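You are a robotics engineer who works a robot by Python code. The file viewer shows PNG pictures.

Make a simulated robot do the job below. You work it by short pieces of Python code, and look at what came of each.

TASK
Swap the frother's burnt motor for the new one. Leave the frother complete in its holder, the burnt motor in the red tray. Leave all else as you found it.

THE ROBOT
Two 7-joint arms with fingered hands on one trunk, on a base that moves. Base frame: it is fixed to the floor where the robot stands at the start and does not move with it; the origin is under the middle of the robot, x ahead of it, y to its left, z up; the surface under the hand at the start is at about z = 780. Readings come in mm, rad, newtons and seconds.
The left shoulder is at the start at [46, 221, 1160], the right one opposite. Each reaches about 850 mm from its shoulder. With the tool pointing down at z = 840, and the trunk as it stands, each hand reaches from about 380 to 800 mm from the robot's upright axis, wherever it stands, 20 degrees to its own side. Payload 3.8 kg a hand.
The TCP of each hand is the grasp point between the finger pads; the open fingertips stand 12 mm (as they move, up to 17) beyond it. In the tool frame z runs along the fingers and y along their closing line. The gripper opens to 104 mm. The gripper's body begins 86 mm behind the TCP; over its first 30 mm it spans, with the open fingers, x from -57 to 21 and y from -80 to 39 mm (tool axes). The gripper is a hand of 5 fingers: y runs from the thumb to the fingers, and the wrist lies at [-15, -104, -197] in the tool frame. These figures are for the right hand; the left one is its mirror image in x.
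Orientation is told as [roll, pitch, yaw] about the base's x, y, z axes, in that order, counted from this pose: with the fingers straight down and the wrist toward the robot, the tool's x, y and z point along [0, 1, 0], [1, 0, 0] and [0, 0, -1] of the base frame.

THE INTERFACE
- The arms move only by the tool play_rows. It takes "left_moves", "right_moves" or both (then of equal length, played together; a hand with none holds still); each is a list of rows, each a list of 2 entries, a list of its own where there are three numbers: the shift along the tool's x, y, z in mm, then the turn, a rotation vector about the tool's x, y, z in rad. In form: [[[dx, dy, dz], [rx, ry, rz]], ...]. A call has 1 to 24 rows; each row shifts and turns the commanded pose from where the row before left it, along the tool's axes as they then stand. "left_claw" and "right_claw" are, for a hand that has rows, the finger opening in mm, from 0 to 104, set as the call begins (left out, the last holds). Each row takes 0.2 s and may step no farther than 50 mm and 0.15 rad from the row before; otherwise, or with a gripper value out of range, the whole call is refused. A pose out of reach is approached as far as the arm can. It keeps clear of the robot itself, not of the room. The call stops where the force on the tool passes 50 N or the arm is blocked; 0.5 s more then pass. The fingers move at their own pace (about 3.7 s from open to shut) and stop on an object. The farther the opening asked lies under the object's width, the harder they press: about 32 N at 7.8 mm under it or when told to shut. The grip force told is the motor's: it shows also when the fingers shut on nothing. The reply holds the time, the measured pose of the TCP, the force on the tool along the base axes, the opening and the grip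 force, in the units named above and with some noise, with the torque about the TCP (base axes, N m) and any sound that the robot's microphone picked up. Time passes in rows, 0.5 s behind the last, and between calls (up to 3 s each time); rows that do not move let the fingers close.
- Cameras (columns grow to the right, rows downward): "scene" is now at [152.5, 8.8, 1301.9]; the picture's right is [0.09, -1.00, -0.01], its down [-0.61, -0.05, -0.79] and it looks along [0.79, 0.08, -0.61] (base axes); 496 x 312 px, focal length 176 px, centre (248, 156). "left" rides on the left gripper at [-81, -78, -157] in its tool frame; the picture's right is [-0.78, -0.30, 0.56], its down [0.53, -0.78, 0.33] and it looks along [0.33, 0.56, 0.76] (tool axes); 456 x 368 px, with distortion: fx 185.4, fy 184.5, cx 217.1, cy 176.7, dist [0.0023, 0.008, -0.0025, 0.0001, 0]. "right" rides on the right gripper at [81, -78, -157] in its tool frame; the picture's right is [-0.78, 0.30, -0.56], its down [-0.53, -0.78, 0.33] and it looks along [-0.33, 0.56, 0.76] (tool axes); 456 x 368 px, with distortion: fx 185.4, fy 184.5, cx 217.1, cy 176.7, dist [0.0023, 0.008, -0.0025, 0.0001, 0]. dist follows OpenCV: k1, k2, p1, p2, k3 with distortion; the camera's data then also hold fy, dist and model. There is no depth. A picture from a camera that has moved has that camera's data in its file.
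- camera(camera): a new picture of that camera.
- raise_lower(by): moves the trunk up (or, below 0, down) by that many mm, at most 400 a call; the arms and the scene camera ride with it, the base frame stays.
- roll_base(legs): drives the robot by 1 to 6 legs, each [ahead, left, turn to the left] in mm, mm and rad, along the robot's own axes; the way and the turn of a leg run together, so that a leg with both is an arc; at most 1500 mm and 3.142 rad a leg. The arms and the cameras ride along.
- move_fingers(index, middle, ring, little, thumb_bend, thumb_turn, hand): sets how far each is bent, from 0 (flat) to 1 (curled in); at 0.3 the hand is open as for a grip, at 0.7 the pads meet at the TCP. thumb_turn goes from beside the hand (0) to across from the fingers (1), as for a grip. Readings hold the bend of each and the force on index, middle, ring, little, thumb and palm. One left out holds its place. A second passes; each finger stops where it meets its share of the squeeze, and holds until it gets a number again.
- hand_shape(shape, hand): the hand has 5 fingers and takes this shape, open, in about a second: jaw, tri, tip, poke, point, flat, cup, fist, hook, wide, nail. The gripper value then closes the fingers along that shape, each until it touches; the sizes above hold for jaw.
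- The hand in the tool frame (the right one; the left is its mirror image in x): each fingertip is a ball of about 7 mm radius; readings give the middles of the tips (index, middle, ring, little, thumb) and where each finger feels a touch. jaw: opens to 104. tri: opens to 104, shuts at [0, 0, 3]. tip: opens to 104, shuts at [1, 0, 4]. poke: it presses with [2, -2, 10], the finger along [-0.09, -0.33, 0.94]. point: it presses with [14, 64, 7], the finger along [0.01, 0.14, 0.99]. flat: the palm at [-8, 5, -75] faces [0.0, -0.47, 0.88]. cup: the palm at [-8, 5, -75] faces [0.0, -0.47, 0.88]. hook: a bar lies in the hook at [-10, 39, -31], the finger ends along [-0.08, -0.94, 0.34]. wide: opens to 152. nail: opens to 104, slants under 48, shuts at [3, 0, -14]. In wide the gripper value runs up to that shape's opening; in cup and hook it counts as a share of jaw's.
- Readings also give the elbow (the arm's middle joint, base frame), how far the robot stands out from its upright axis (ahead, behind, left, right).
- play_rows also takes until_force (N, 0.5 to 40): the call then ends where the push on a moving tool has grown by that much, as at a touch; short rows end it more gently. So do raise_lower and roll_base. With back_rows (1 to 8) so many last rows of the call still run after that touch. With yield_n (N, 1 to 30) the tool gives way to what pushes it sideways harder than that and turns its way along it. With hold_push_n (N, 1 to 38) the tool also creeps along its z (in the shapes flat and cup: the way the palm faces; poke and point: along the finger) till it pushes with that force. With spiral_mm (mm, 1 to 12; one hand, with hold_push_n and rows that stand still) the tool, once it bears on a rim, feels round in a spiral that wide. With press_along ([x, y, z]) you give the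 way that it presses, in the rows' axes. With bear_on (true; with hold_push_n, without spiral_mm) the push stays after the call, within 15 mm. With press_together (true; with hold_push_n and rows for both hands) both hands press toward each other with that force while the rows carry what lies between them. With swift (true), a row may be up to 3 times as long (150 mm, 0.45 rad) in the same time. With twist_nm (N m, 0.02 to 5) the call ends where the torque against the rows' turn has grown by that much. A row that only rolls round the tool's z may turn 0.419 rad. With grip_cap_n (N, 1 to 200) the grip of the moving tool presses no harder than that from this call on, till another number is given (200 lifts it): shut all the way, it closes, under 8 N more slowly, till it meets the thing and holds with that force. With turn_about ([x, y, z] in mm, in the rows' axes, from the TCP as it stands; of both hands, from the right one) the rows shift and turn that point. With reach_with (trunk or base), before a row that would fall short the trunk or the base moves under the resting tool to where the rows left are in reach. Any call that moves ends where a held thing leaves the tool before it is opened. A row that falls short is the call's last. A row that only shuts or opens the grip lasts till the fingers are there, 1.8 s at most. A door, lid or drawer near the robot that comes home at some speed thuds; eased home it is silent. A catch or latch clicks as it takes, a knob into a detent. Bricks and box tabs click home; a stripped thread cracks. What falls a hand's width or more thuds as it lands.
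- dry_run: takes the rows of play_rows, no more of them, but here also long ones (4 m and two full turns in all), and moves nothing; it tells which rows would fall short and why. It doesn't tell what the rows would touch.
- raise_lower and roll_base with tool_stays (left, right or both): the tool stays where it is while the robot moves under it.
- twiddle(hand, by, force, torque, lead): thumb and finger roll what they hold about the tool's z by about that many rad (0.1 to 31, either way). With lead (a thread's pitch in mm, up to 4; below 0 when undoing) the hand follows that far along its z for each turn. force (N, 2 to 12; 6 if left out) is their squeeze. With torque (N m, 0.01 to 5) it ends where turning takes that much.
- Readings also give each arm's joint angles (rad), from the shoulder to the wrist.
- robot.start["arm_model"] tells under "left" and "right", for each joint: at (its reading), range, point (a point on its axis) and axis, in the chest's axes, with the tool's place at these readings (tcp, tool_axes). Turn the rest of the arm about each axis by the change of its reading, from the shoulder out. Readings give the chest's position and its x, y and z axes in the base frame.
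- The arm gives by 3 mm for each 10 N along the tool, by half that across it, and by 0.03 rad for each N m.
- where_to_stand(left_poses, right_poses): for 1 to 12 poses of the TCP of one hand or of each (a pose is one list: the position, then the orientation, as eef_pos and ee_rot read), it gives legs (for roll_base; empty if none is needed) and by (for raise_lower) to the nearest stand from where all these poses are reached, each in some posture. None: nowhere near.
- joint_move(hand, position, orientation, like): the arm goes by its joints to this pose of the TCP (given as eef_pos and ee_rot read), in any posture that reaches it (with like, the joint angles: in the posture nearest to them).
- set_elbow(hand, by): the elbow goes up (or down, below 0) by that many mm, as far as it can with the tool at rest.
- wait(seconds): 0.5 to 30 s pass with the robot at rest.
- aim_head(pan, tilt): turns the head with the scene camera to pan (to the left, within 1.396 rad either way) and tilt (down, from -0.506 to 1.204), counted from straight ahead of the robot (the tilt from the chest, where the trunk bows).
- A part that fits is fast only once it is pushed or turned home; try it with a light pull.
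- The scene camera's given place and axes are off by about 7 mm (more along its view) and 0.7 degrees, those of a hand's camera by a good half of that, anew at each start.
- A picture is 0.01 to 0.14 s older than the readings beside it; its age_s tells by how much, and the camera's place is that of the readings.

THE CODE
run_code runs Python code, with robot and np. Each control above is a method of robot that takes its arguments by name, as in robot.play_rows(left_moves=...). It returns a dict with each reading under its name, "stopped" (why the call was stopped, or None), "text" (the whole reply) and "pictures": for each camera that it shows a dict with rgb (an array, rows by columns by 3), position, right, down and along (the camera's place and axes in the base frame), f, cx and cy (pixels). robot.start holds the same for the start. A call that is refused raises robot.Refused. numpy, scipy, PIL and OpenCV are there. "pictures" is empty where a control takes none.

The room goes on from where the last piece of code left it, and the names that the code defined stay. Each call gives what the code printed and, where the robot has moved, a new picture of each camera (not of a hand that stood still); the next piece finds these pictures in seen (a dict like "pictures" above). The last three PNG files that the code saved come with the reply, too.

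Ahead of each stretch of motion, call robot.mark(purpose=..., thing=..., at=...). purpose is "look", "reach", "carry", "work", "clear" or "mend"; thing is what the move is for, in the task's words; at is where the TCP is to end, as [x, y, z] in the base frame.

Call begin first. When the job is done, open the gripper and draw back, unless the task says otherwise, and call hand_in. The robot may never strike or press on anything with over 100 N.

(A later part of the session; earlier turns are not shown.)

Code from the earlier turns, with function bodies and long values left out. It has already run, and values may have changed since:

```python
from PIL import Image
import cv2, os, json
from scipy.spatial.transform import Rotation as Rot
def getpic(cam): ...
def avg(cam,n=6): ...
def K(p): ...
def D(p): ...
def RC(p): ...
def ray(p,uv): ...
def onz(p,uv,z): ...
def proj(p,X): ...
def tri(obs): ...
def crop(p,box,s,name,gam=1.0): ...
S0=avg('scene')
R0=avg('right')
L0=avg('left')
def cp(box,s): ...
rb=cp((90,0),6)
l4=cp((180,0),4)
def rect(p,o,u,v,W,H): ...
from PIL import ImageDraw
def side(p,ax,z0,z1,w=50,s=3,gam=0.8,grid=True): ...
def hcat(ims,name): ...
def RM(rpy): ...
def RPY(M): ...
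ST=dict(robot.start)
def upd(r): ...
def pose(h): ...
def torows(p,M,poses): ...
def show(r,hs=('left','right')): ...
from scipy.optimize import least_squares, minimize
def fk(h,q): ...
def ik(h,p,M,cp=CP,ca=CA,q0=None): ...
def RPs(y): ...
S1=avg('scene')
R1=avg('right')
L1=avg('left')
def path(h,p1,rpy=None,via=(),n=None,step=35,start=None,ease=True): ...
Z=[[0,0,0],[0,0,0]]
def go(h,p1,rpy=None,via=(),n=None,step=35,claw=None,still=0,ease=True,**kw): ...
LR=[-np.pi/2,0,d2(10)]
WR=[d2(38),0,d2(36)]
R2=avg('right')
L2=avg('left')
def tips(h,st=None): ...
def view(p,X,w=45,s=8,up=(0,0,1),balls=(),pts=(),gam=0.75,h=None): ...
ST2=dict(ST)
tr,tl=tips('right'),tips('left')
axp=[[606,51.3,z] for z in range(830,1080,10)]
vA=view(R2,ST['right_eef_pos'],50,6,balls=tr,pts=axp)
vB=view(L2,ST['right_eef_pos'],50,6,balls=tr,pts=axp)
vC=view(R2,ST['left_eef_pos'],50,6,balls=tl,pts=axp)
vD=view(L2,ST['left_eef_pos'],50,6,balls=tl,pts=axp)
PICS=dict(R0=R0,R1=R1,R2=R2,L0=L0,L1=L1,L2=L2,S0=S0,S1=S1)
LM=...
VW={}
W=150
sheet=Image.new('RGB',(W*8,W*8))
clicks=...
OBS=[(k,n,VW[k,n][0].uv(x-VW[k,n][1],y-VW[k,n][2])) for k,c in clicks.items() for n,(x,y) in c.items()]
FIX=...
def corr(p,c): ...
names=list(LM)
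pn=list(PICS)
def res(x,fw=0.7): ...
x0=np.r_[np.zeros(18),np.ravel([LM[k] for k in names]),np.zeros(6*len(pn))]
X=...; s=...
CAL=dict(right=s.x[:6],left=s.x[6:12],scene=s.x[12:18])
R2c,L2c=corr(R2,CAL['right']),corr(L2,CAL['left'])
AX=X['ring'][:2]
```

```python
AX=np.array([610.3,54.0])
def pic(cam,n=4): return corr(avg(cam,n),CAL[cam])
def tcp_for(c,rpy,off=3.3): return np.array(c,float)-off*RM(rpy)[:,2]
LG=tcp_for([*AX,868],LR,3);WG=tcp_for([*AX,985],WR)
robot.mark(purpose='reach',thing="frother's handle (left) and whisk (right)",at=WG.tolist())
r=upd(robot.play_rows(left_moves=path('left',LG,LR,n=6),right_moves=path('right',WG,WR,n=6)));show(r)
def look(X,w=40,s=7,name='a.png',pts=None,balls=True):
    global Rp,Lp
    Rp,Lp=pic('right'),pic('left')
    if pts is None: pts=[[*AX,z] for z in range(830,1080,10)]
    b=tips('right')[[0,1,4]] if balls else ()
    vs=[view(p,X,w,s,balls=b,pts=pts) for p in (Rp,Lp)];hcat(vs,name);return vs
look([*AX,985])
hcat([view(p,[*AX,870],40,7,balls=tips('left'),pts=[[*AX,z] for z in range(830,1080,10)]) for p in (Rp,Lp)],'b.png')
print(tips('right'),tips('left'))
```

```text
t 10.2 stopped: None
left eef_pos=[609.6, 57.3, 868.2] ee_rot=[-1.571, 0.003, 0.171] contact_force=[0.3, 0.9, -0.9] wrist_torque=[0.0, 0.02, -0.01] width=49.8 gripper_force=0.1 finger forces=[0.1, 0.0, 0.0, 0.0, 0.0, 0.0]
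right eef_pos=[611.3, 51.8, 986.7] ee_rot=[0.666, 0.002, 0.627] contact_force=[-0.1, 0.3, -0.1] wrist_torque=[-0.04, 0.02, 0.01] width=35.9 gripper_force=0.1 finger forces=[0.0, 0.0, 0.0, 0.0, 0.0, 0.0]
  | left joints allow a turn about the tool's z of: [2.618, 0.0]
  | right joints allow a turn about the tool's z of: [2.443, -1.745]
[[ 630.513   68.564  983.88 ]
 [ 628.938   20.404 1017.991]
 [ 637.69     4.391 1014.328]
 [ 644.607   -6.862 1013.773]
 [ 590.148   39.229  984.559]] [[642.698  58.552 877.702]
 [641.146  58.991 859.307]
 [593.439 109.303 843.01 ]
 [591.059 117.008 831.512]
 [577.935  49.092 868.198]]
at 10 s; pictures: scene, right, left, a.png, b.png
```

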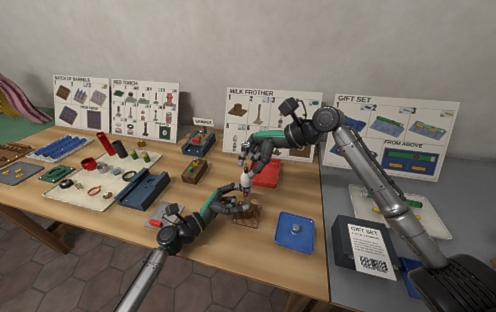

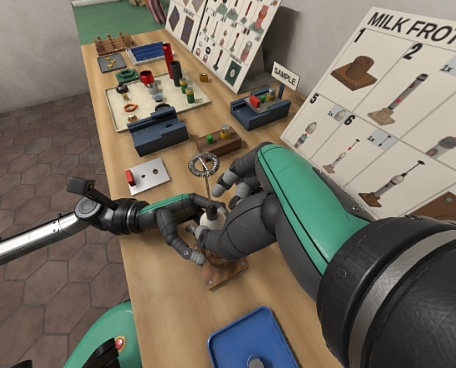

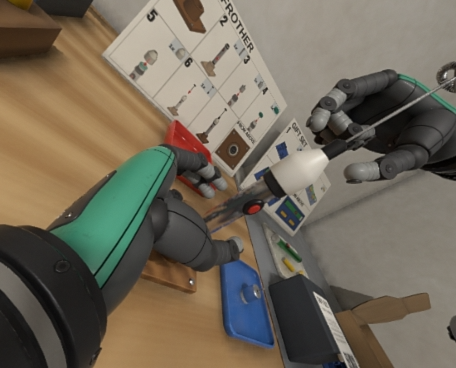

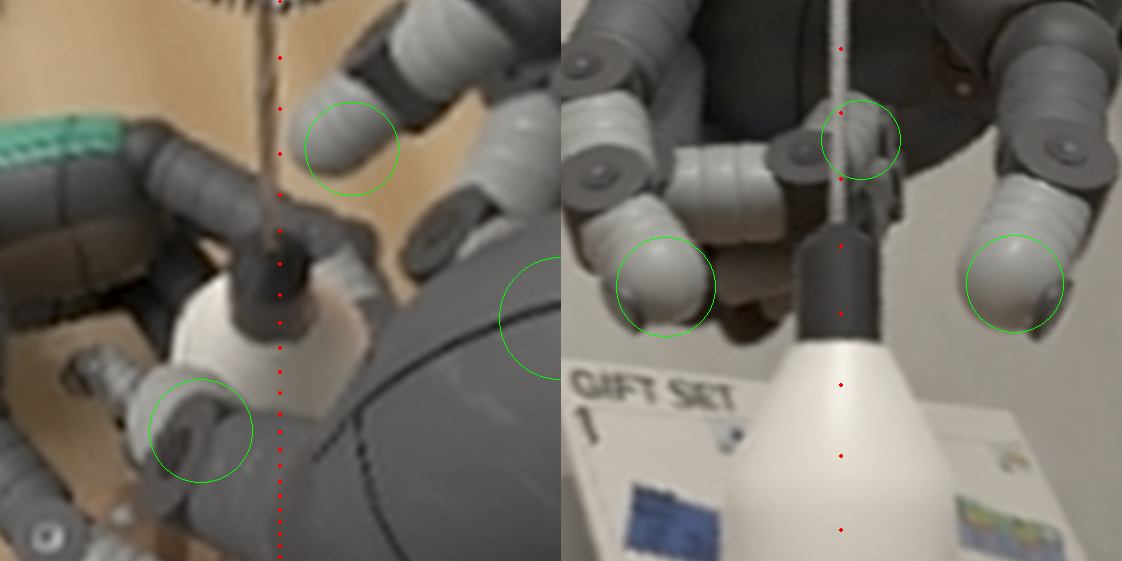

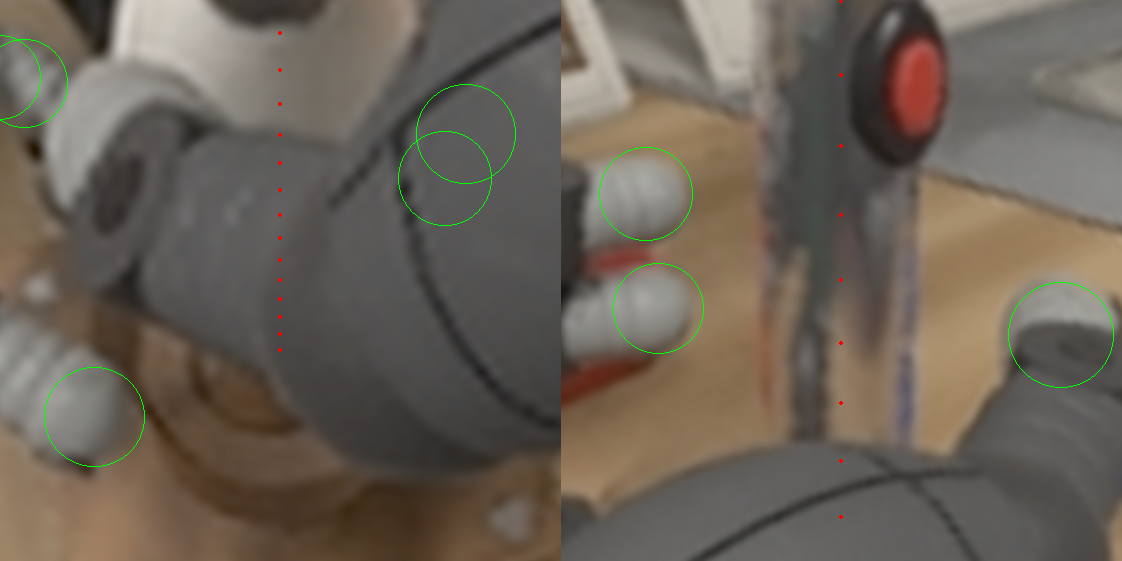

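```python
robot.mark(purpose='reach',thing="frother's handle",at=LG.tolist())
r=upd(robot.play_rows(left_moves=[Z],left_claw=0,grip_cap_n=24));show(r)
vs=look([*AX,985]);print(tips('left'),ST['left_fingertips'])
hcat([side(p,AX,840,1080,40,4) for p in (Rp,Lp)],'b.png')
```

```text
t 12.5 stopped: None
left eef_pos=[609.6, 57.4, 868.2] ee_rot=[-1.572, 0.003, 0.171] contact_force=[0.5, -0.3, 0.4] wrist_torque=[0.0, -0.01, 0.0] width=16.8 gripper_force=23.7 finger forces=[11.4, 9.2, 0.0, 0.0, 20.7, 0.0]
right eef_pos=[611.2, 51.9, 986.7] ee_rot=[0.666, 0.002, 0.627] contact_force=[0.6, 0.5, 0.0] wrist_torque=[0.0, 0.0, 0.01] width=35.9 gripper_force=0.0 finger forces=[0.0, 0.0, 0.0, 0.1, 0.0, 0.0]
  | left joints allow a turn about the tool's z of: [2.618, 0.0]
[[624.872  56.09  876.96 ]
 [625.461  56.474 858.758]
 [591.727 116.389 843.349]
 [589.811 120.813 831.647]
 [594.469  52.757 868.15 ]] [[-8.8, 14.8, 3.9], [9.4, 15.5, 3.6], [24.8, -7.5, -61.2], [36.5, -8.6, -65.9], [0.1, -15.7, 2.0]]
at 13 s; pictures: scene, left, a.png, b.png
```

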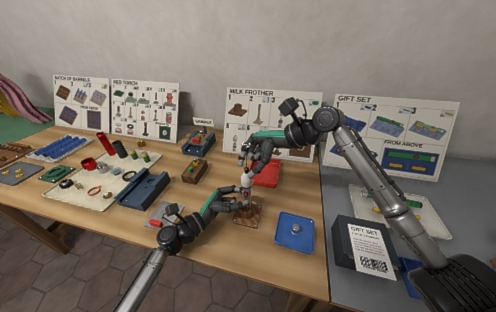

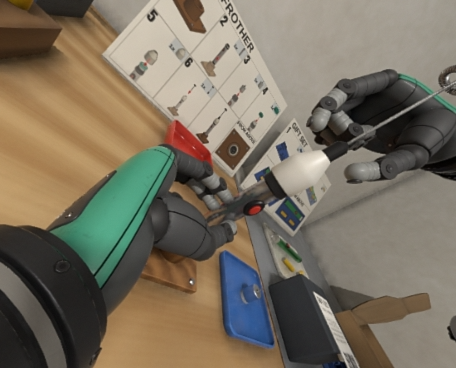

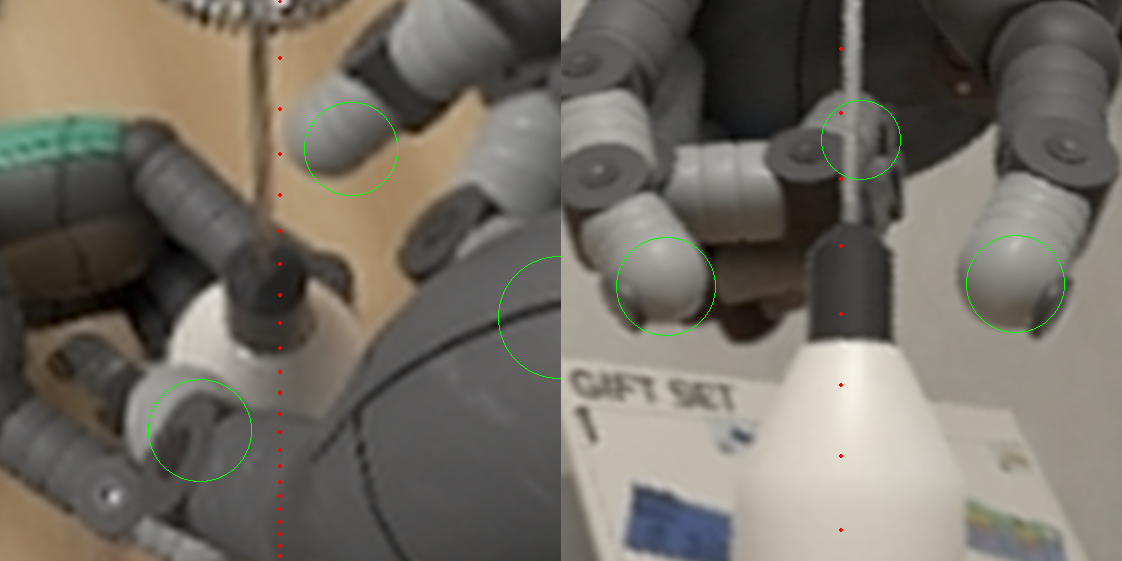

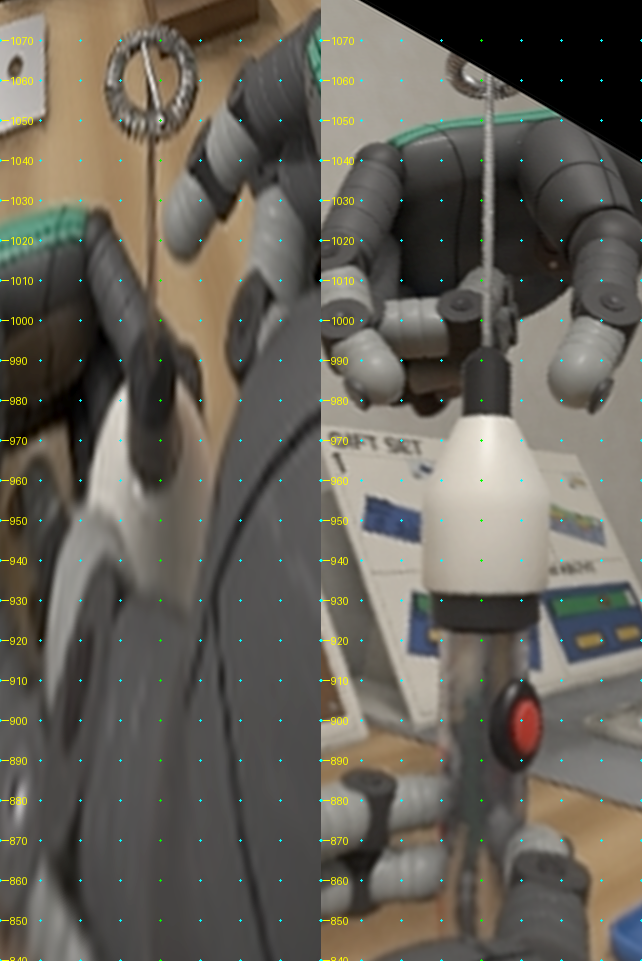

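```python
AX=np.array([609.2,53.2])
WG=tcp_for([*AX,984.7],WR)
robot.mark(purpose='reach',thing="whisk",at=WG.tolist())
r=go('right',WG,WR,n=1,claw=0,still=7,grip_cap_n=18)
vs=look([*AX,985]);print(tips('right'),ST['right_fingertips']);print(r['text'])
WSEAT=pose('right')
```

```text
t 14.6 stopped: None
left eef_pos=[610.9, 57.5, 869.4] ee_rot=[-1.571, 0.003, 0.173] contact_force=[4.3, -2.8, 0.3] wrist_torque=[-0.01, 0.04, 0.07] width=16.1 gripper_force=24.2 finger forces=[13.4, 10.4, 0.0, 0.0, 18.8, 0.0]
right eef_pos=[609.8, 54.1, 986.4] ee_rot=[0.663, -0.004, 0.627] contact_force=[-2.7, 1.4, 1.4] wrist_torque=[0.01, -0.01, 0.0] width=6.9 gripper_force=0.1 finger forces=[0.1, 0.0, 0.0, 0.0, 0.1, 0.0]
  | right joints allow a turn about the tool's z of: [2.443, -1.745]
[[ 609.759   59.603  987.5  ]
 [ 630.761   20.321 1022.543]
 [ 637.042    3.487 1020.165]
 [ 643.711   -7.225 1016.296]
 [ 603.487   50.721  984.97 ]] [[4.2, 3.2, 1.9], [-9.0, -2.7, -52.9], [-24.1, -7.5, -61.7], [-36.4, -8.4, -66.4], [-0.1, -7.1, 1.7]]
time_s: 14.6
left_eef_pos: [610.9, 57.5, 869.4]
left_ee_rot: [-1.571, 0.003, 0.173]
left_contact_force: [4.3, -2.8, 0.3]
left_mean force: [1.2, -0.37, -0.01]
left_wrist_torque: [-0.01, 0.04, 0.07]
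left_width: 16.1
left_gripper_force: 24.2
left_shape: tri
left_bend: [0.63, 0.64, 1.0, 1.0, 0.63, 1.0]
left_finger forces: [13.4, 10.4, 0.0, 0.0, 18.8, 0.0]
left_fingertips: [[-9.2, 16.1, 4.6], [9.4, 15.5, 3.6], [25.4, -5.2, -66.1], [35.9, -6.2, -70.7], [-1.2, -14.7, 2.3]]
left_touch: [[-8.7, 12.1, 5.3], [9.0, 11.0, 3.5], -, -, [-0.5, -11.6, 2.8]]
left_joint angles: [-0.003, 0.25, -0.148, 1.766, 1.754, -0.564, 0.051]
left_elbow: [145.6, 288.2, 876.1]
right_eef_pos: [609.8, 54.1, 986.4]
right_ee_rot: [0.663, -0.004, 0.627]
right_contact_force: [-2.7, 1.4, 1.4]
right_mean force: [-0.67, 0.05, -0.01]
right_wrist_torque: [0.01, -0.01, 0.0]
right_width: 6.9
right_gripper_force: 0.1
right_shape: tip
right_bend: [0.72, 0.97, 0.99, 0.99, 0.68, 1.0]
right_finger forces: [0.1, 0.0, 0.0, 0.0, 0.1, 0.0]
right_fingertips: [[4.2, 3.2, 1.9], [-9.0, -2.7, -52.9], [-24.1, -7.5, -61.7], [-36.4, -8.4, -66.4], [-0.1, -7.1, 1.7]]
right_joint angles: [0.89, 0.279, -0.562, 1.682, 1.168, -1.382, 0.407]
right_elbow: [372.3, -288.7, 970.7]
right joints allow a turn about the tool's z of: [2.443, -1.745]
trunk travel left (down, up): [-237.0, 219.0]
robot x, y, heading: [111.1, -0.2, -0.004]
stands out: [579.0, 354.0, 350.0, 359.0]
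chest position: [118.2, -1.0, 1164.8]
chest axes: [[0.9919, -0.0001, -0.1274], [0.0001, 1.0, 0.0001], [0.1274, -0.0001, 0.9919]]
head pan, tilt: [0.091, 0.534]
at 15 s; pictures: scene, right, a.png
```

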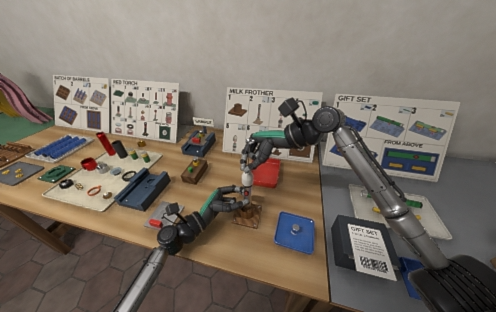

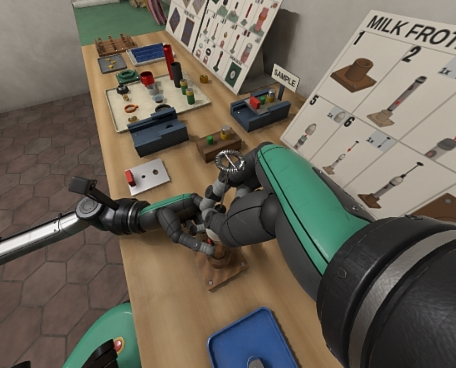

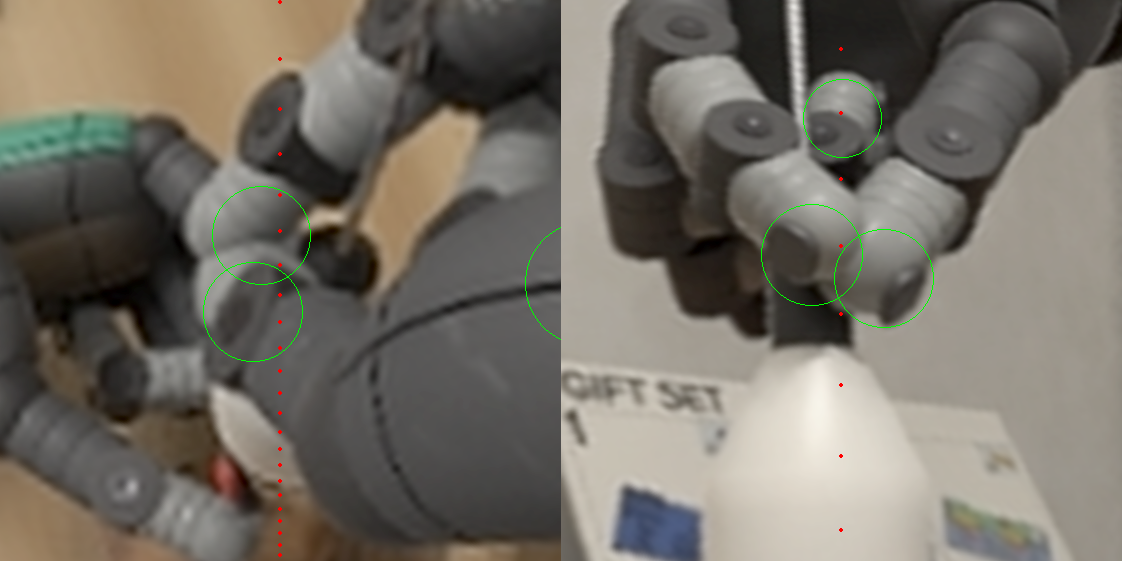

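```python
Rbad,Lbad=Rp,Lp
robot.mark(purpose='mend',thing="whisk",at=WG.tolist())
r=upd(robot.play_rows(right_moves=[Z],right_claw=22));show(r)
vs=look([*AX,985],30,10);print(tips('right'),ST['right_fingertips'],ST['left_fingertips'],ST.get('left_touch'))
hcat([side(p,AX,840,1080,40,4) for p in (Rp,Lp)]+[side(Lbad,AX,840,1080,40,4)],'b.png')
```

```text
t 15.6 stopped: None
left eef_pos=[608.5, 57.6, 867.3] ee_rot=[-1.571, 0.003, 0.171] contact_force=[0.7, -0.9, 0.2] wrist_torque=[0.0, -0.03, -0.01] width=15.7 gripper_force=23.8 finger forces=[12.6, 9.1, 0.0, 0.0, 21.9, 0.0]
right eef_pos=[610.1, 53.7, 986.5] ee_rot=[0.662, -0.002, 0.628] contact_force=[0.0, -0.1, 0.2] wrist_torque=[0.0, 0.01, 0.01] width=20.9 gripper_force=0.1 finger forces=[0.1, 0.1, 0.0, 0.0, 0.0, 0.1]
  | right joints allow a turn about the tool's z of: [2.443, -1.745]
[[ 623.903   65.677  983.205]
 [ 627.705   21.855 1018.189]
 [ 635.901    6.154 1014.799]
 [ 640.835   -5.402 1013.106]
 [ 593.323   43.116  983.664]] [[-0.8, 18.2, 3.6], [-9.0, -4.4, -47.2], [-24.9, -7.0, -55.3], [-35.6, -9.8, -61.5], [-0.7, -19.8, 3.0]] [[-9.6, 14.7, 3.8], [9.4, 15.5, 3.6], [25.4, -3.6, -66.2], [35.9, -6.2, -70.7], [-1.5, -16.2, 2.1]] [[-9.5, 11.6, 5.0], [9.0, 11.1, 4.6], None, None, [-1.5, -11.3, 3.0]]
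at 16 s; pictures: scene, right, a.png, b.png
```

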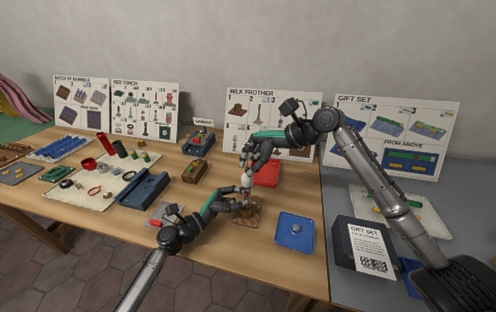

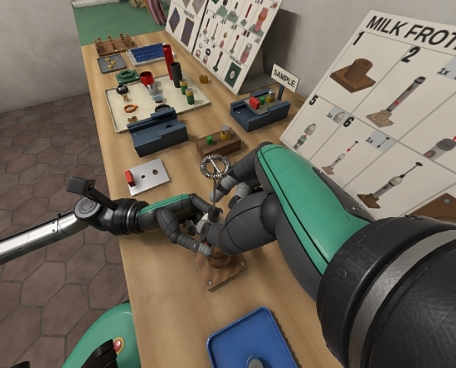

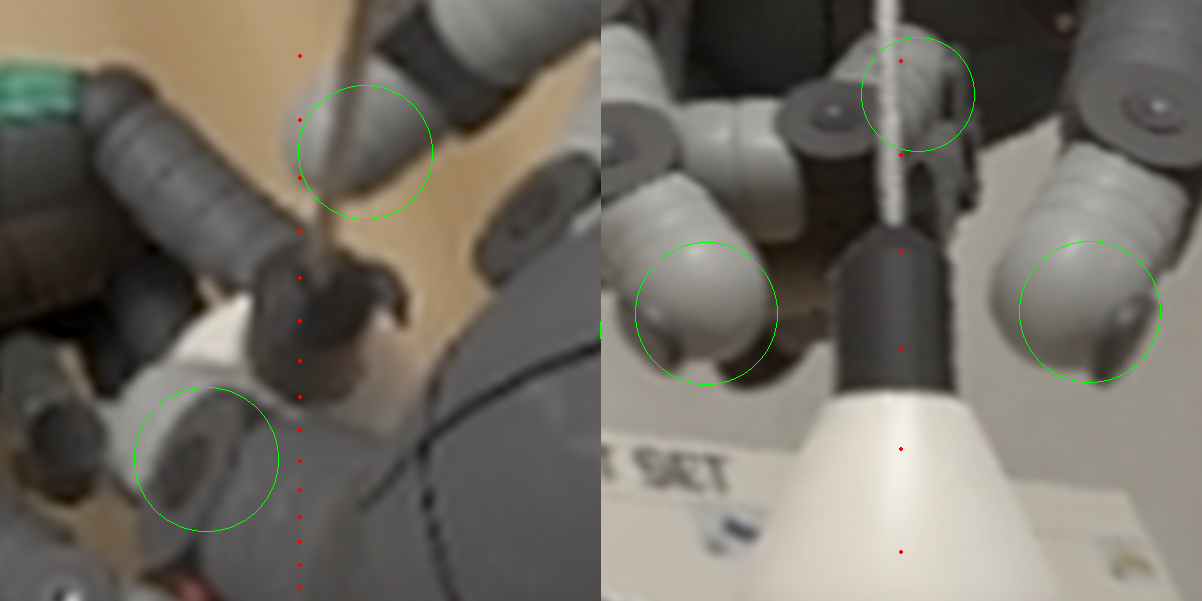

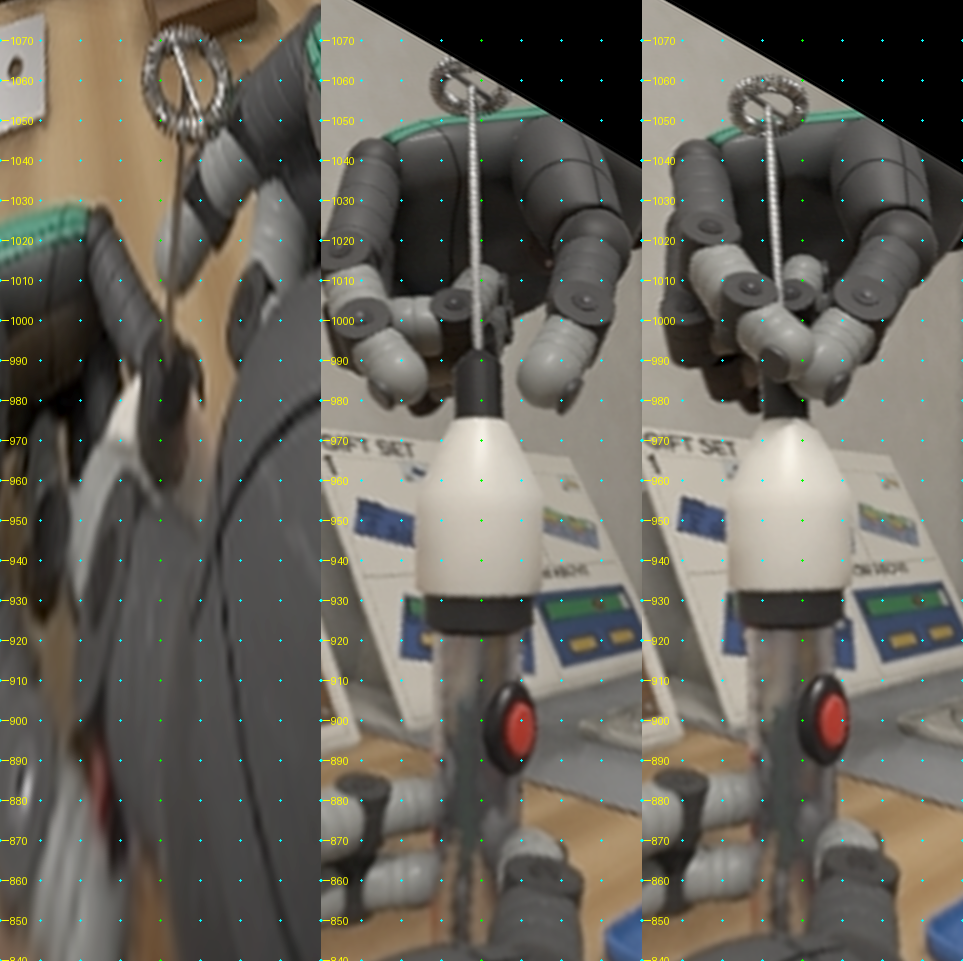

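```python
def uncorr(p,c):
    q=dict(p);R=RC(p)@cv2.Rodrigues(np.array(c[3:6],float))[0].T;q['position']=p['position']-R@c[:3];q['right'],q['down'],q['along']=R.T;return q
R3,L3=uncorr(Rp,CAL['right']),uncorr(Lp,CAL['left']);tr3=tips('right');tl3=tips('left');v3=vs
LM.update({k:X[k] for k in names})
sheet=Image.new('RGB',(W*8,W*2))
for i,k in enumerate(names):
    for j,(n,p) in enumerate((('R3',Rp),('L3',Lp))):
        w=15 if i<3 else (18.75 if i<5 else 30)
        v=view(p,LM[k],w,75/w,pts=[LM[k]]);VW[k,n]=(v,i*W,j*W);ImageDraw.Draw(v).text((2,2),k+n,fill='yellow');sheet.paste(v,(i*W,j*W))
sheet.save('a.png')
yl=RM(WR)[:,1]
vv=view(Rp,[*AX,984],32,14,up=yl,balls=tr3[[0,4]],pts=[[*AX,z] for z in (976,984,991)],gam=0.6);vv.save('b.png')
```

```text
at 16 s; pictures: a.png, b.png
```

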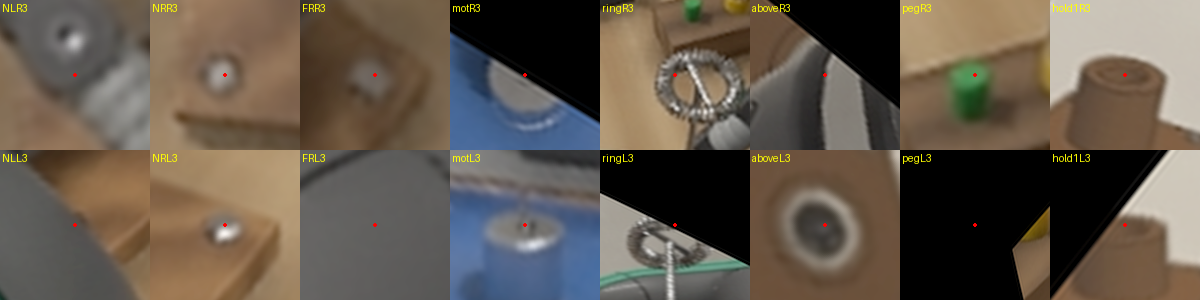

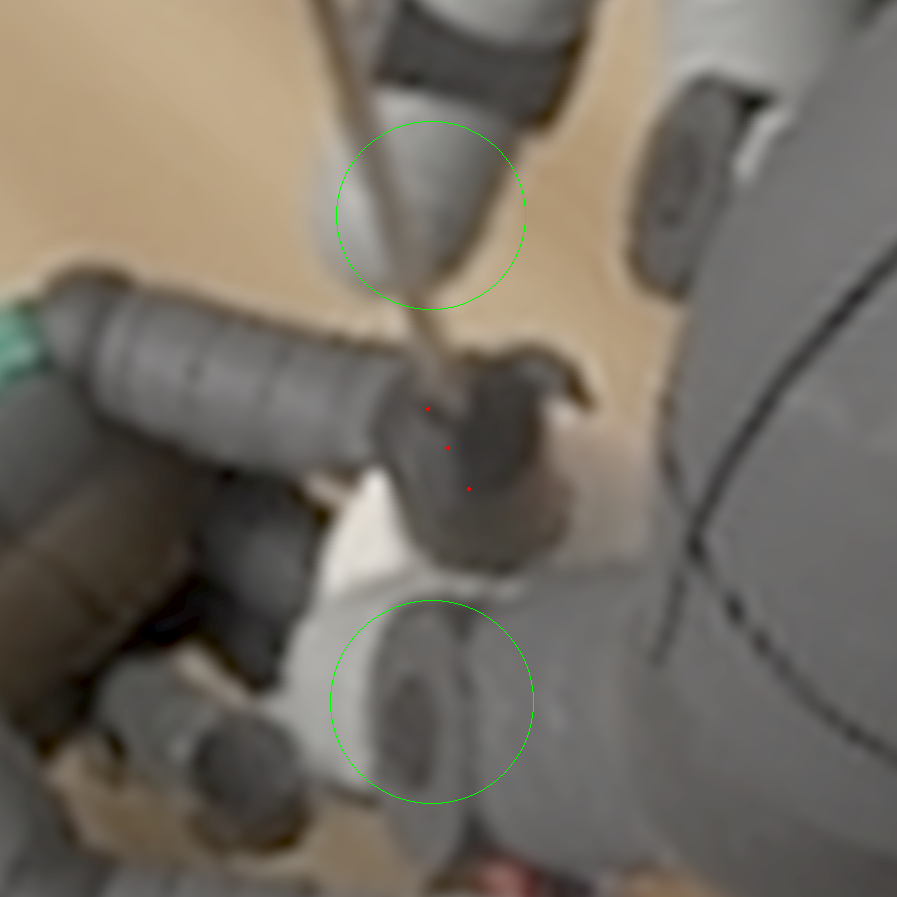

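```python
PICS.update(R3=R3,L3=L3);pn=list(PICS)
c2={'NR':dict(R3=(220,76),L3=(224,230)),'FR':dict(R3=(368,79)),'mot':dict(L3=(523,230)),'above':dict(L3=(820,228)),'peg':dict(R3=(969,73)),'hold1':dict(R3=(1123,75),L3=(1126,229))}
OBS+=[(k,n,VW[k,n][0].uv(x-VW[k,n][1],y-VW[k,n][2])) for k,c in c2.items() for n,(x,y) in c.items()]
FIX+=[(tr3[0],'R3',vv.uv(402,210)),(tr3[4],'R3',vv.uv(392,692)),(tr3[0],'L3',v3[1].uv(702-601,303)),(tr3[4],'L3',v3[1].uv(1072-601,303))]
x0=np.r_[np.zeros(18),np.ravel([LM[k] for k in names]),np.zeros(6*len(pn))]
for fw in (0,1.5):
    s=least_squares(res,x0,args=(fw,),x_scale='jac');print('cost',s.cost,s.x[:18].reshape(3,6))
    X=dict(zip(names,s.x[18:18+3*len(names)].reshape(-1,3).round(1)));print(X,(X['NL']+X['FR'])/2)
    print(res(s.x,1)[2*len(OBS):2*len(OBS)+2*len(FIX)].reshape(-1,2).round(1).tolist())
    Rc,Lc=corr(R3,s.x[:6]),corr(L3,s.x[6:12])
    print('ring',tri([(Rc,VW['ring','R3'][0].uv(699-600,85)),(Lc,VW['ring','L3'][0].uv(668-600,242-150))]))
    print('hub top',tri([(Rc,vv.uv(455,408)),(Lc,v3[1].uv(893-601,228))]))
    print('hub base',tri([(Rc,vv.uv(487,492)),(Lc,v3[1].uv(897-601,402))]))
    print('pinch',(tr3[0]+tr3[4])/2)
```

```text
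cost 19.114235355701062 [[ 2.405 -0.512 -3.533 -0.001 -0.004 -0.001]
 [-2.097 -2.559  0.09  -0.002 -0.006  0.005]
 [-3.172  0.902 13.269 -0.003 -0.003  0.004]]
{'NL': array([582.2,  93.2, 791.1]), 'NR': array([570.7,  28.5, 791.1]), 'FR': array([636.5,  17.2, 790.7]), 'mot': array([561.6, -92.7, 808.9]), 'ring': array([ 609.1,   53.9, 1063.8]), 'above': array([ 932.3, -152.1,  840.7]), 'peg': array([761.2, 292.8, 838.7]), 'hold1': array([1051.1,  136.2,  980.4])} [609.35  55.2  790.9 ]
[[2.5, 0.5], [2.7, 1.0], [-0.4, 0.0], [0.4, -0.4], [1.3, 0.9], [0.6, 0.2], [0.6, 0.6], [-1.6, -0.1], [1.9, 1.2], [2.6, 1.9], [-3.3, 1.9], [-2.6, 2.7]]
ring (array([ 613.7,   49.8, 1062.3]), [0.5, 0.5])
hub top (array([609.6,  51.8, 993.3]), [0.8, 0.8])
hub base (array([609.2,  52.8, 975.6]), [0.1, 0.1])
pinch [608.613  54.396 983.434]
cost 34.27481864683297 [[ 4.071 -0.288 -3.853 -0.003 -0.    -0.003]
 [-3.351 -1.462  2.139  0.001 -0.     0.002]
 [-4.276  1.294 13.099 -0.003  0.002 -0.   ]]
{'NL': array([583.5,  90.7, 789.5]), 'NR': array([571.9,  25.8, 789.5]), 'FR': array([637.9,  14.3, 789.4]), 'mot': array([562.7, -95.7, 807.9]), 'ring': array([ 610.2,   53.2, 1062.9]), 'above': array([ 934.7, -155.8,  840.7]), 'peg': array([763. , 290.8, 836.2]), 'hold1': array([1053.8,  134.4,  979.3])} [610.7   52.5  789.45]
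[[0.5, -0.2], [0.6, 0.0], [0.3, -0.3], [1.1, -0.5], [-0.1, 0.1], [0.9, -0.3], [0.7, 0.2], [-1.1, 0.0], [-0.1, 0.1], [0.4, 0.6], [-1.0, -0.2], [0.1, 1.1]]
ring (array([ 615.1,   48.2, 1062.1]), [0.6, 0.6])
hub top (array([611.1,  50. , 992.6]), [0.8, 0.8])
hub base (array([610.7,  50.9, 974.8]), [0.1, 0.1])
pinch [608.613  54.396 983.434]
at 16 s; pictures: none, as the robot has not moved
```

```python
CAL=dict(right=s.x[:6],left=s.x[6:12],scene=s.x[12:18]);LM.update(X)
AX=np.array([610.9,50.5])
WG=tcp_for([*AX,984],WR)
robot.mark(purpose='mend',thing="whisk",at=WG.tolist());print(WG)
r=go('right',WG,WR,n=1)
def look2(X,w=30,s=10,name='a.png',pts=None):
    global Rp,Lp
    Rp,Lp=pic('right'),pic('left');X=np.array(X,float)
    if pts is None: pts=[X+[0,0,dz] for dz in (-20,-10,0,10,20)]
    b=tips('right')[[0,1,4]]
    vs=[view(Rp,X,w,s,up=pose('right')[1][:,1],balls=b,pts=pts,gam=0.65),view(Lp,X,w,s,balls=b,pts=pts)];hcat(vs,name);return vs
vs=look2([*AX,984]);t=tips('right');print((t[0]+t[4])/2)
```

```text
[612.094  48.856 986.6  ]
t 16.3 stopped: None
left eef_pos=[608.7, 57.4, 867.4] ee_rot=[-1.571, 0.003, 0.171] contact_force=[0.0, 0.0, 0.1] wrist_torque=[-0.01, 0.02, -0.02] width=15.7 gripper_force=23.7 finger forces=[12.5, 9.1, 0.1, 0.0, 22.0, 0.0]
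right eef_pos=[612.6, 47.7, 987.6] ee_rot=[0.663, -0.002, 0.627] contact_force=[0.3, -0.4, 0.3] wrist_torque=[-0.01, 0.0, -0.02] width=21.0 gripper_force=0.0 finger forces=[0.1, 0.1, 0.1, 0.0, 0.1, 0.1]
  | right joints allow a turn about the tool's z of: [2.443, -1.745]
[611.112  48.4   984.536]
at 16 s; pictures: scene, right, a.png
```

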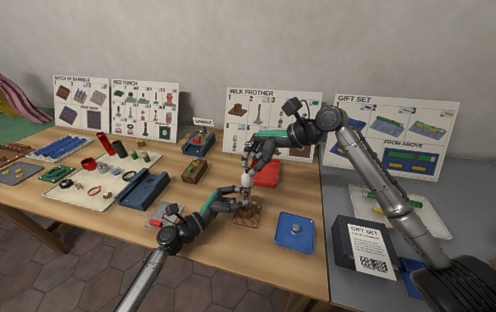

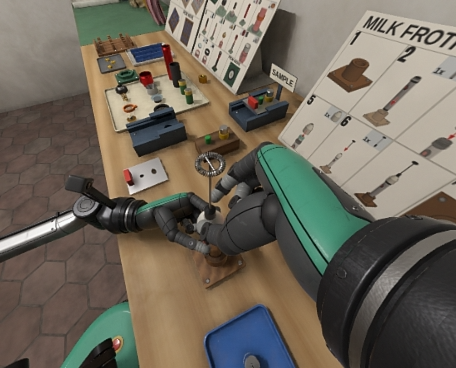

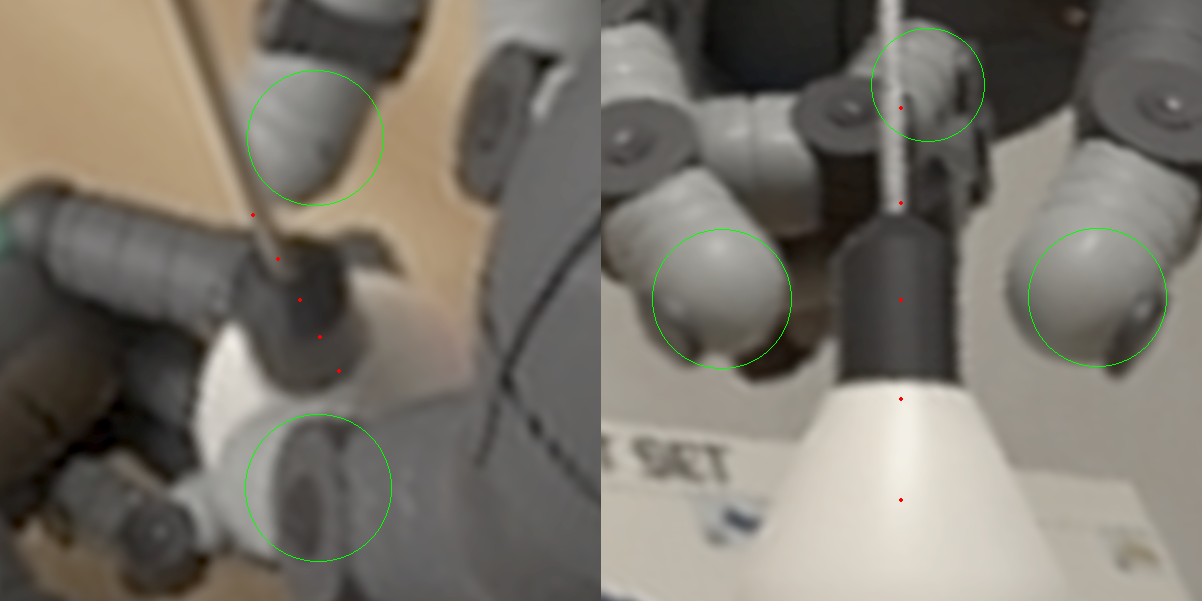

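```python
robot.mark(purpose='reach',thing="whisk",at=WG.tolist())
r=upd(robot.play_rows(right_moves=[Z],right_claw=0,grip_cap_n=8));show(r)
def fing(h='right'): print(h,'tips',[ST[h+'_fingertips'][i] for i in (0,1,4)],'touch',r.get(h+'_touch'))
fing();vs=look2([*AX,984])
```

```text
t 18.5 stopped: None
left eef_pos=[610.5, 56.9, 867.6] ee_rot=[-1.572, 0.003, 0.171] contact_force=[0.0, 0.7, 1.7] wrist_torque=[-0.01, -0.02, 0.03] width=16.3 gripper_force=23.8 finger forces=[13.2, 9.3, 0.1, 0.0, 22.4, 0.0]
right eef_pos=[613.0, 47.1, 989.1] ee_rot=[0.66, -0.003, 0.627] contact_force=[0.0, 0.4, -0.8] wrist_torque=[-0.01, -0.03, -0.02] width=9.5 gripper_force=8.3 finger forces=[7.0, 0.0, 0.0, 0.0, 7.1, 0.0]
  | right joints allow a turn about the tool's z of: [2.443, -1.745]
right tips [[0.8, 11.6, 4.5], [-9.4, -2.9, -57.4], [0.4, -12.1, 2.9]] touch [[1.5, 6.1, 4.1], None, None, None, [-0.3, -6.9, 3.3]]
at 19 s; pictures: scene, right, a.png
```

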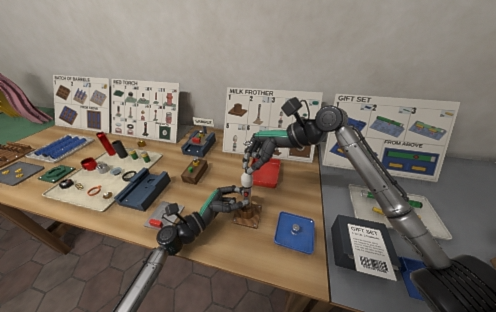

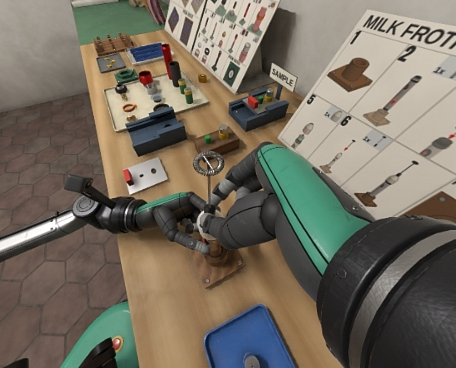

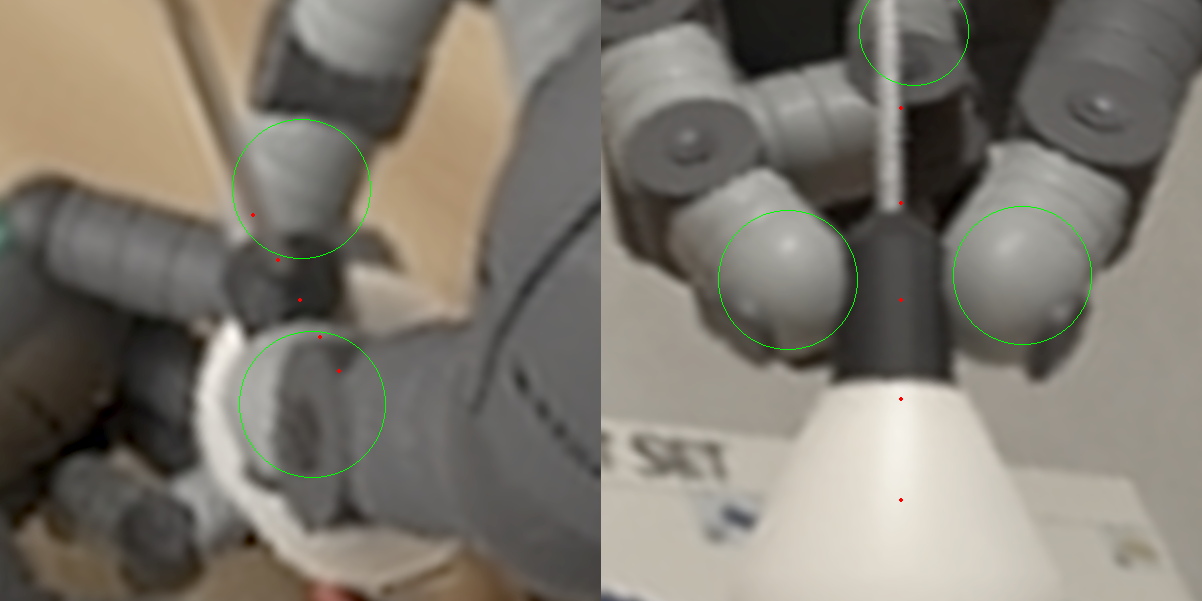

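```python
print(Lbad['position'],L3['position'],uncorr(Lp,CAL['left'])['position'])
for i in range(3):
    p=getpic('left');print(p['position'],p['along'])
for st,pl,pr in((robot.start,L0,R0),(ST2,L2,R2),(ST,getpic('left'),getpic('right'))):
    for h,p in(('left',pl),('right',pr)):
        M=RM(st[h+'_ee_rot']);print(h,M.T@(p['position']-st[h+'_eef_pos']),Rot.from_matrix(M.T@RC(p)).as_rotvec())
print(R3['position'],getpic('right')['position'])
```

```text
[510.461 201.382 948.496] [505.3 201.4 949.8] [505.6 201.3 950.2]
[505.6 201.3 950.2] [ 0.677 -0.655 -0.336]
[505.6 201.3 950.2] [ 0.677 -0.655 -0.336]
[505.6 201.3 950.2] [ 0.677 -0.655 -0.336]
left [ -78.979  -79.155 -158.385] [-0.676 -0.676 -2.508]
right [  80.858  -79.194 -155.121] [-0.675  0.672  2.508]
left [ -83.382  -78.188 -158.021] [-0.674 -0.673 -2.505]
right [  80.607  -77.668 -156.514] [-0.674  0.674  2.507]
left [ -82.556  -79.045 -160.045] [-0.675 -0.674 -2.507]
right [  81.245  -77.649 -154.712] [-0.673  0.674  2.508]
[ 566.2  -19.1 1161.4] [ 567.7  -23.6 1160.9]
at 19 s; pictures: none, as the robot has not moved
```

```python
def pose_of(h,p):
    sg=1 if h=='right' else -1
    U,_,Vt=np.linalg.svd(RC(p));M=U@Vt@Rot.from_rotvec([-0.674,sg*0.6737,sg*2.507]).as_matrix().T
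    return p['position']-M@np.array([sg*81,-78.3,-157]),M
def pose(h): return pose_of(h,getpic(h))
def tips(h):
    p,M=pose(h);return p+np.array(ST[h+'_fingertips'])@M.T
def show(r,hs=('left','right')):
    print('t',r.get('time_s'),'stopped:',r['stopped'])
    for h in hs:
        p,M=pose(h)
        print(h,p.round(1),RPY(M).round(3),*[f"{k}={r.get(h+'_'+k)}" for k in ['contact_force','mean force','wrist_torque','width','gripper_force','finger forces'] if h+'_'+k in r])
    for l in r['text'].split('\n'):
        if not l.startswith(('left_','right_','time_s','trunk','robot x','stands','chest','head pan','left joints','right joints')): print('  |',l)
WSEAT=pose('right');print(WSEAT[0],RPY(WSEAT[1]),pose('left')[0])
def rel(h,d,n=1,claw=None,still=0,pre=0,**kw):
    M=pose(h)[1];rows=[Z]*pre+[[(M.T@np.array(d,float)/n).tolist(),[0,0,0]]]*n+[Z]*still
    a={h+'_moves':rows}
    if claw is not None:a[h+'_claw']=claw
    r=upd(robot.play_rows(**a,**kw));show(r);return r
robot.mark(purpose='work',thing='whisk: pull it off',at=(WSEAT[0]+[0,0,14]).tolist())
r=rel('right',[0,0,14],n=7,pre=2,grip_cap_n=16,until_force=16)
fing();vs=look2([*AX,984])
```

```text
[612.44   48.876 987.445] [ 0.661 -0.003  0.627] [609.194  59.844 868.964]
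t 20.7 stopped: None
left [612.1  59.4 868.3] [-1.571  0.004  0.172] contact_force=[5.5, -1.2, 0.4] wrist_torque=[0.02, 0.09, 0.05] width=15.5 gripper_force=23.7 finger forces=[13.1, 10.9, 0.1, 0.0, 18.6, 0.0]
right [ 612.1   47.  1001.9] [0.663 0.002 0.63 ] contact_force=[-2.4, 0.6, -1.1] wrist_torque=[-0.02, 0.04, -0.02] width=1.0 gripper_force=16.5 finger forces=[1.9, 0.0, 0.0, 0.0, 0.0, 0.2]
right tips [[4.2, -3.1, -0.2], [-8.9, -1.6, -57.8], [-6.3, -0.5, 0.3]] touch [[0.1, 5.5, -19.7], None, None, None, None]
at 21 s; pictures: scene, right, a.png
```

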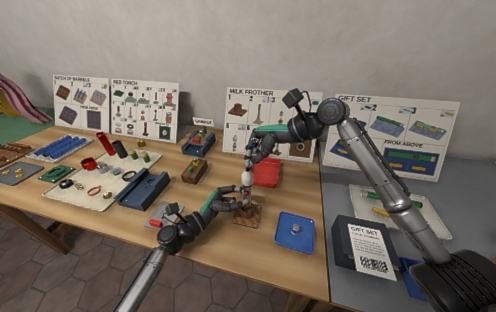

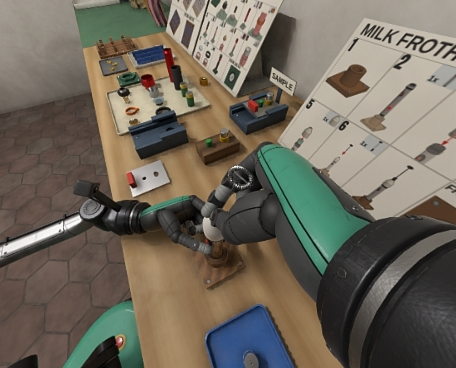

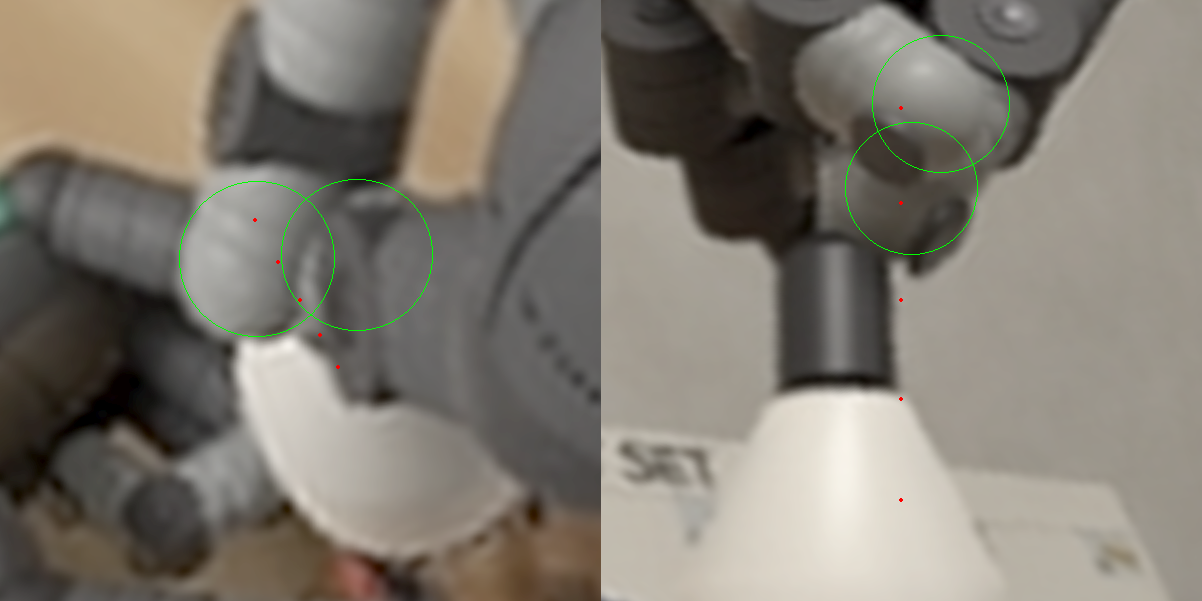

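```python
Rb2,Lb2=Rp,Lp
robot.mark(purpose='mend',thing="whisk",at=pose('right')[0].tolist())
r=upd(robot.play_rows(right_moves=[Z],right_claw=26));show(r);fing('left')
vs=look2([*AX,984])
hcat([side(p,AX,840,1080,40,4) for p in (Rp,Lp,Lb2)],'b.png')
```

```text
t 22.5 stopped: None
left [608.8  59.2 868.6] [-1.573  0.002  0.169] contact_force=[-0.8, -0.3, 0.6] mean force=[2.04, -0.37, 1.09] wrist_torque=[0.02, 0.05, -0.01] width=15.5 gripper_force=23.9 finger forces=[11.9, 9.5, 0.0, 0.1, 21.9, 0.0]
right [ 612.3   47.1 1002.3] [0.661 0.    0.631] contact_force=[-0.8, -0.9, -0.4] mean force=[-0.95, 0.22, -0.17] wrist_torque=[0.02, 0.01, -0.01] width=26.3 gripper_force=0.0 finger forces=[0.1, 0.1, 0.1, 0.1, 0.1, 0.0]
left tips [[-8.3, 14.0, 4.5], [8.0, 14.5, 3.0], [-0.5, -15.7, 2.3]] touch [[-8.1, 9.6, 4.4], [7.5, 11.0, 3.8], None, None, [-0.6, -12.1, 4.2]]
at 23 s; pictures: scene, right, a.png, b.png
```

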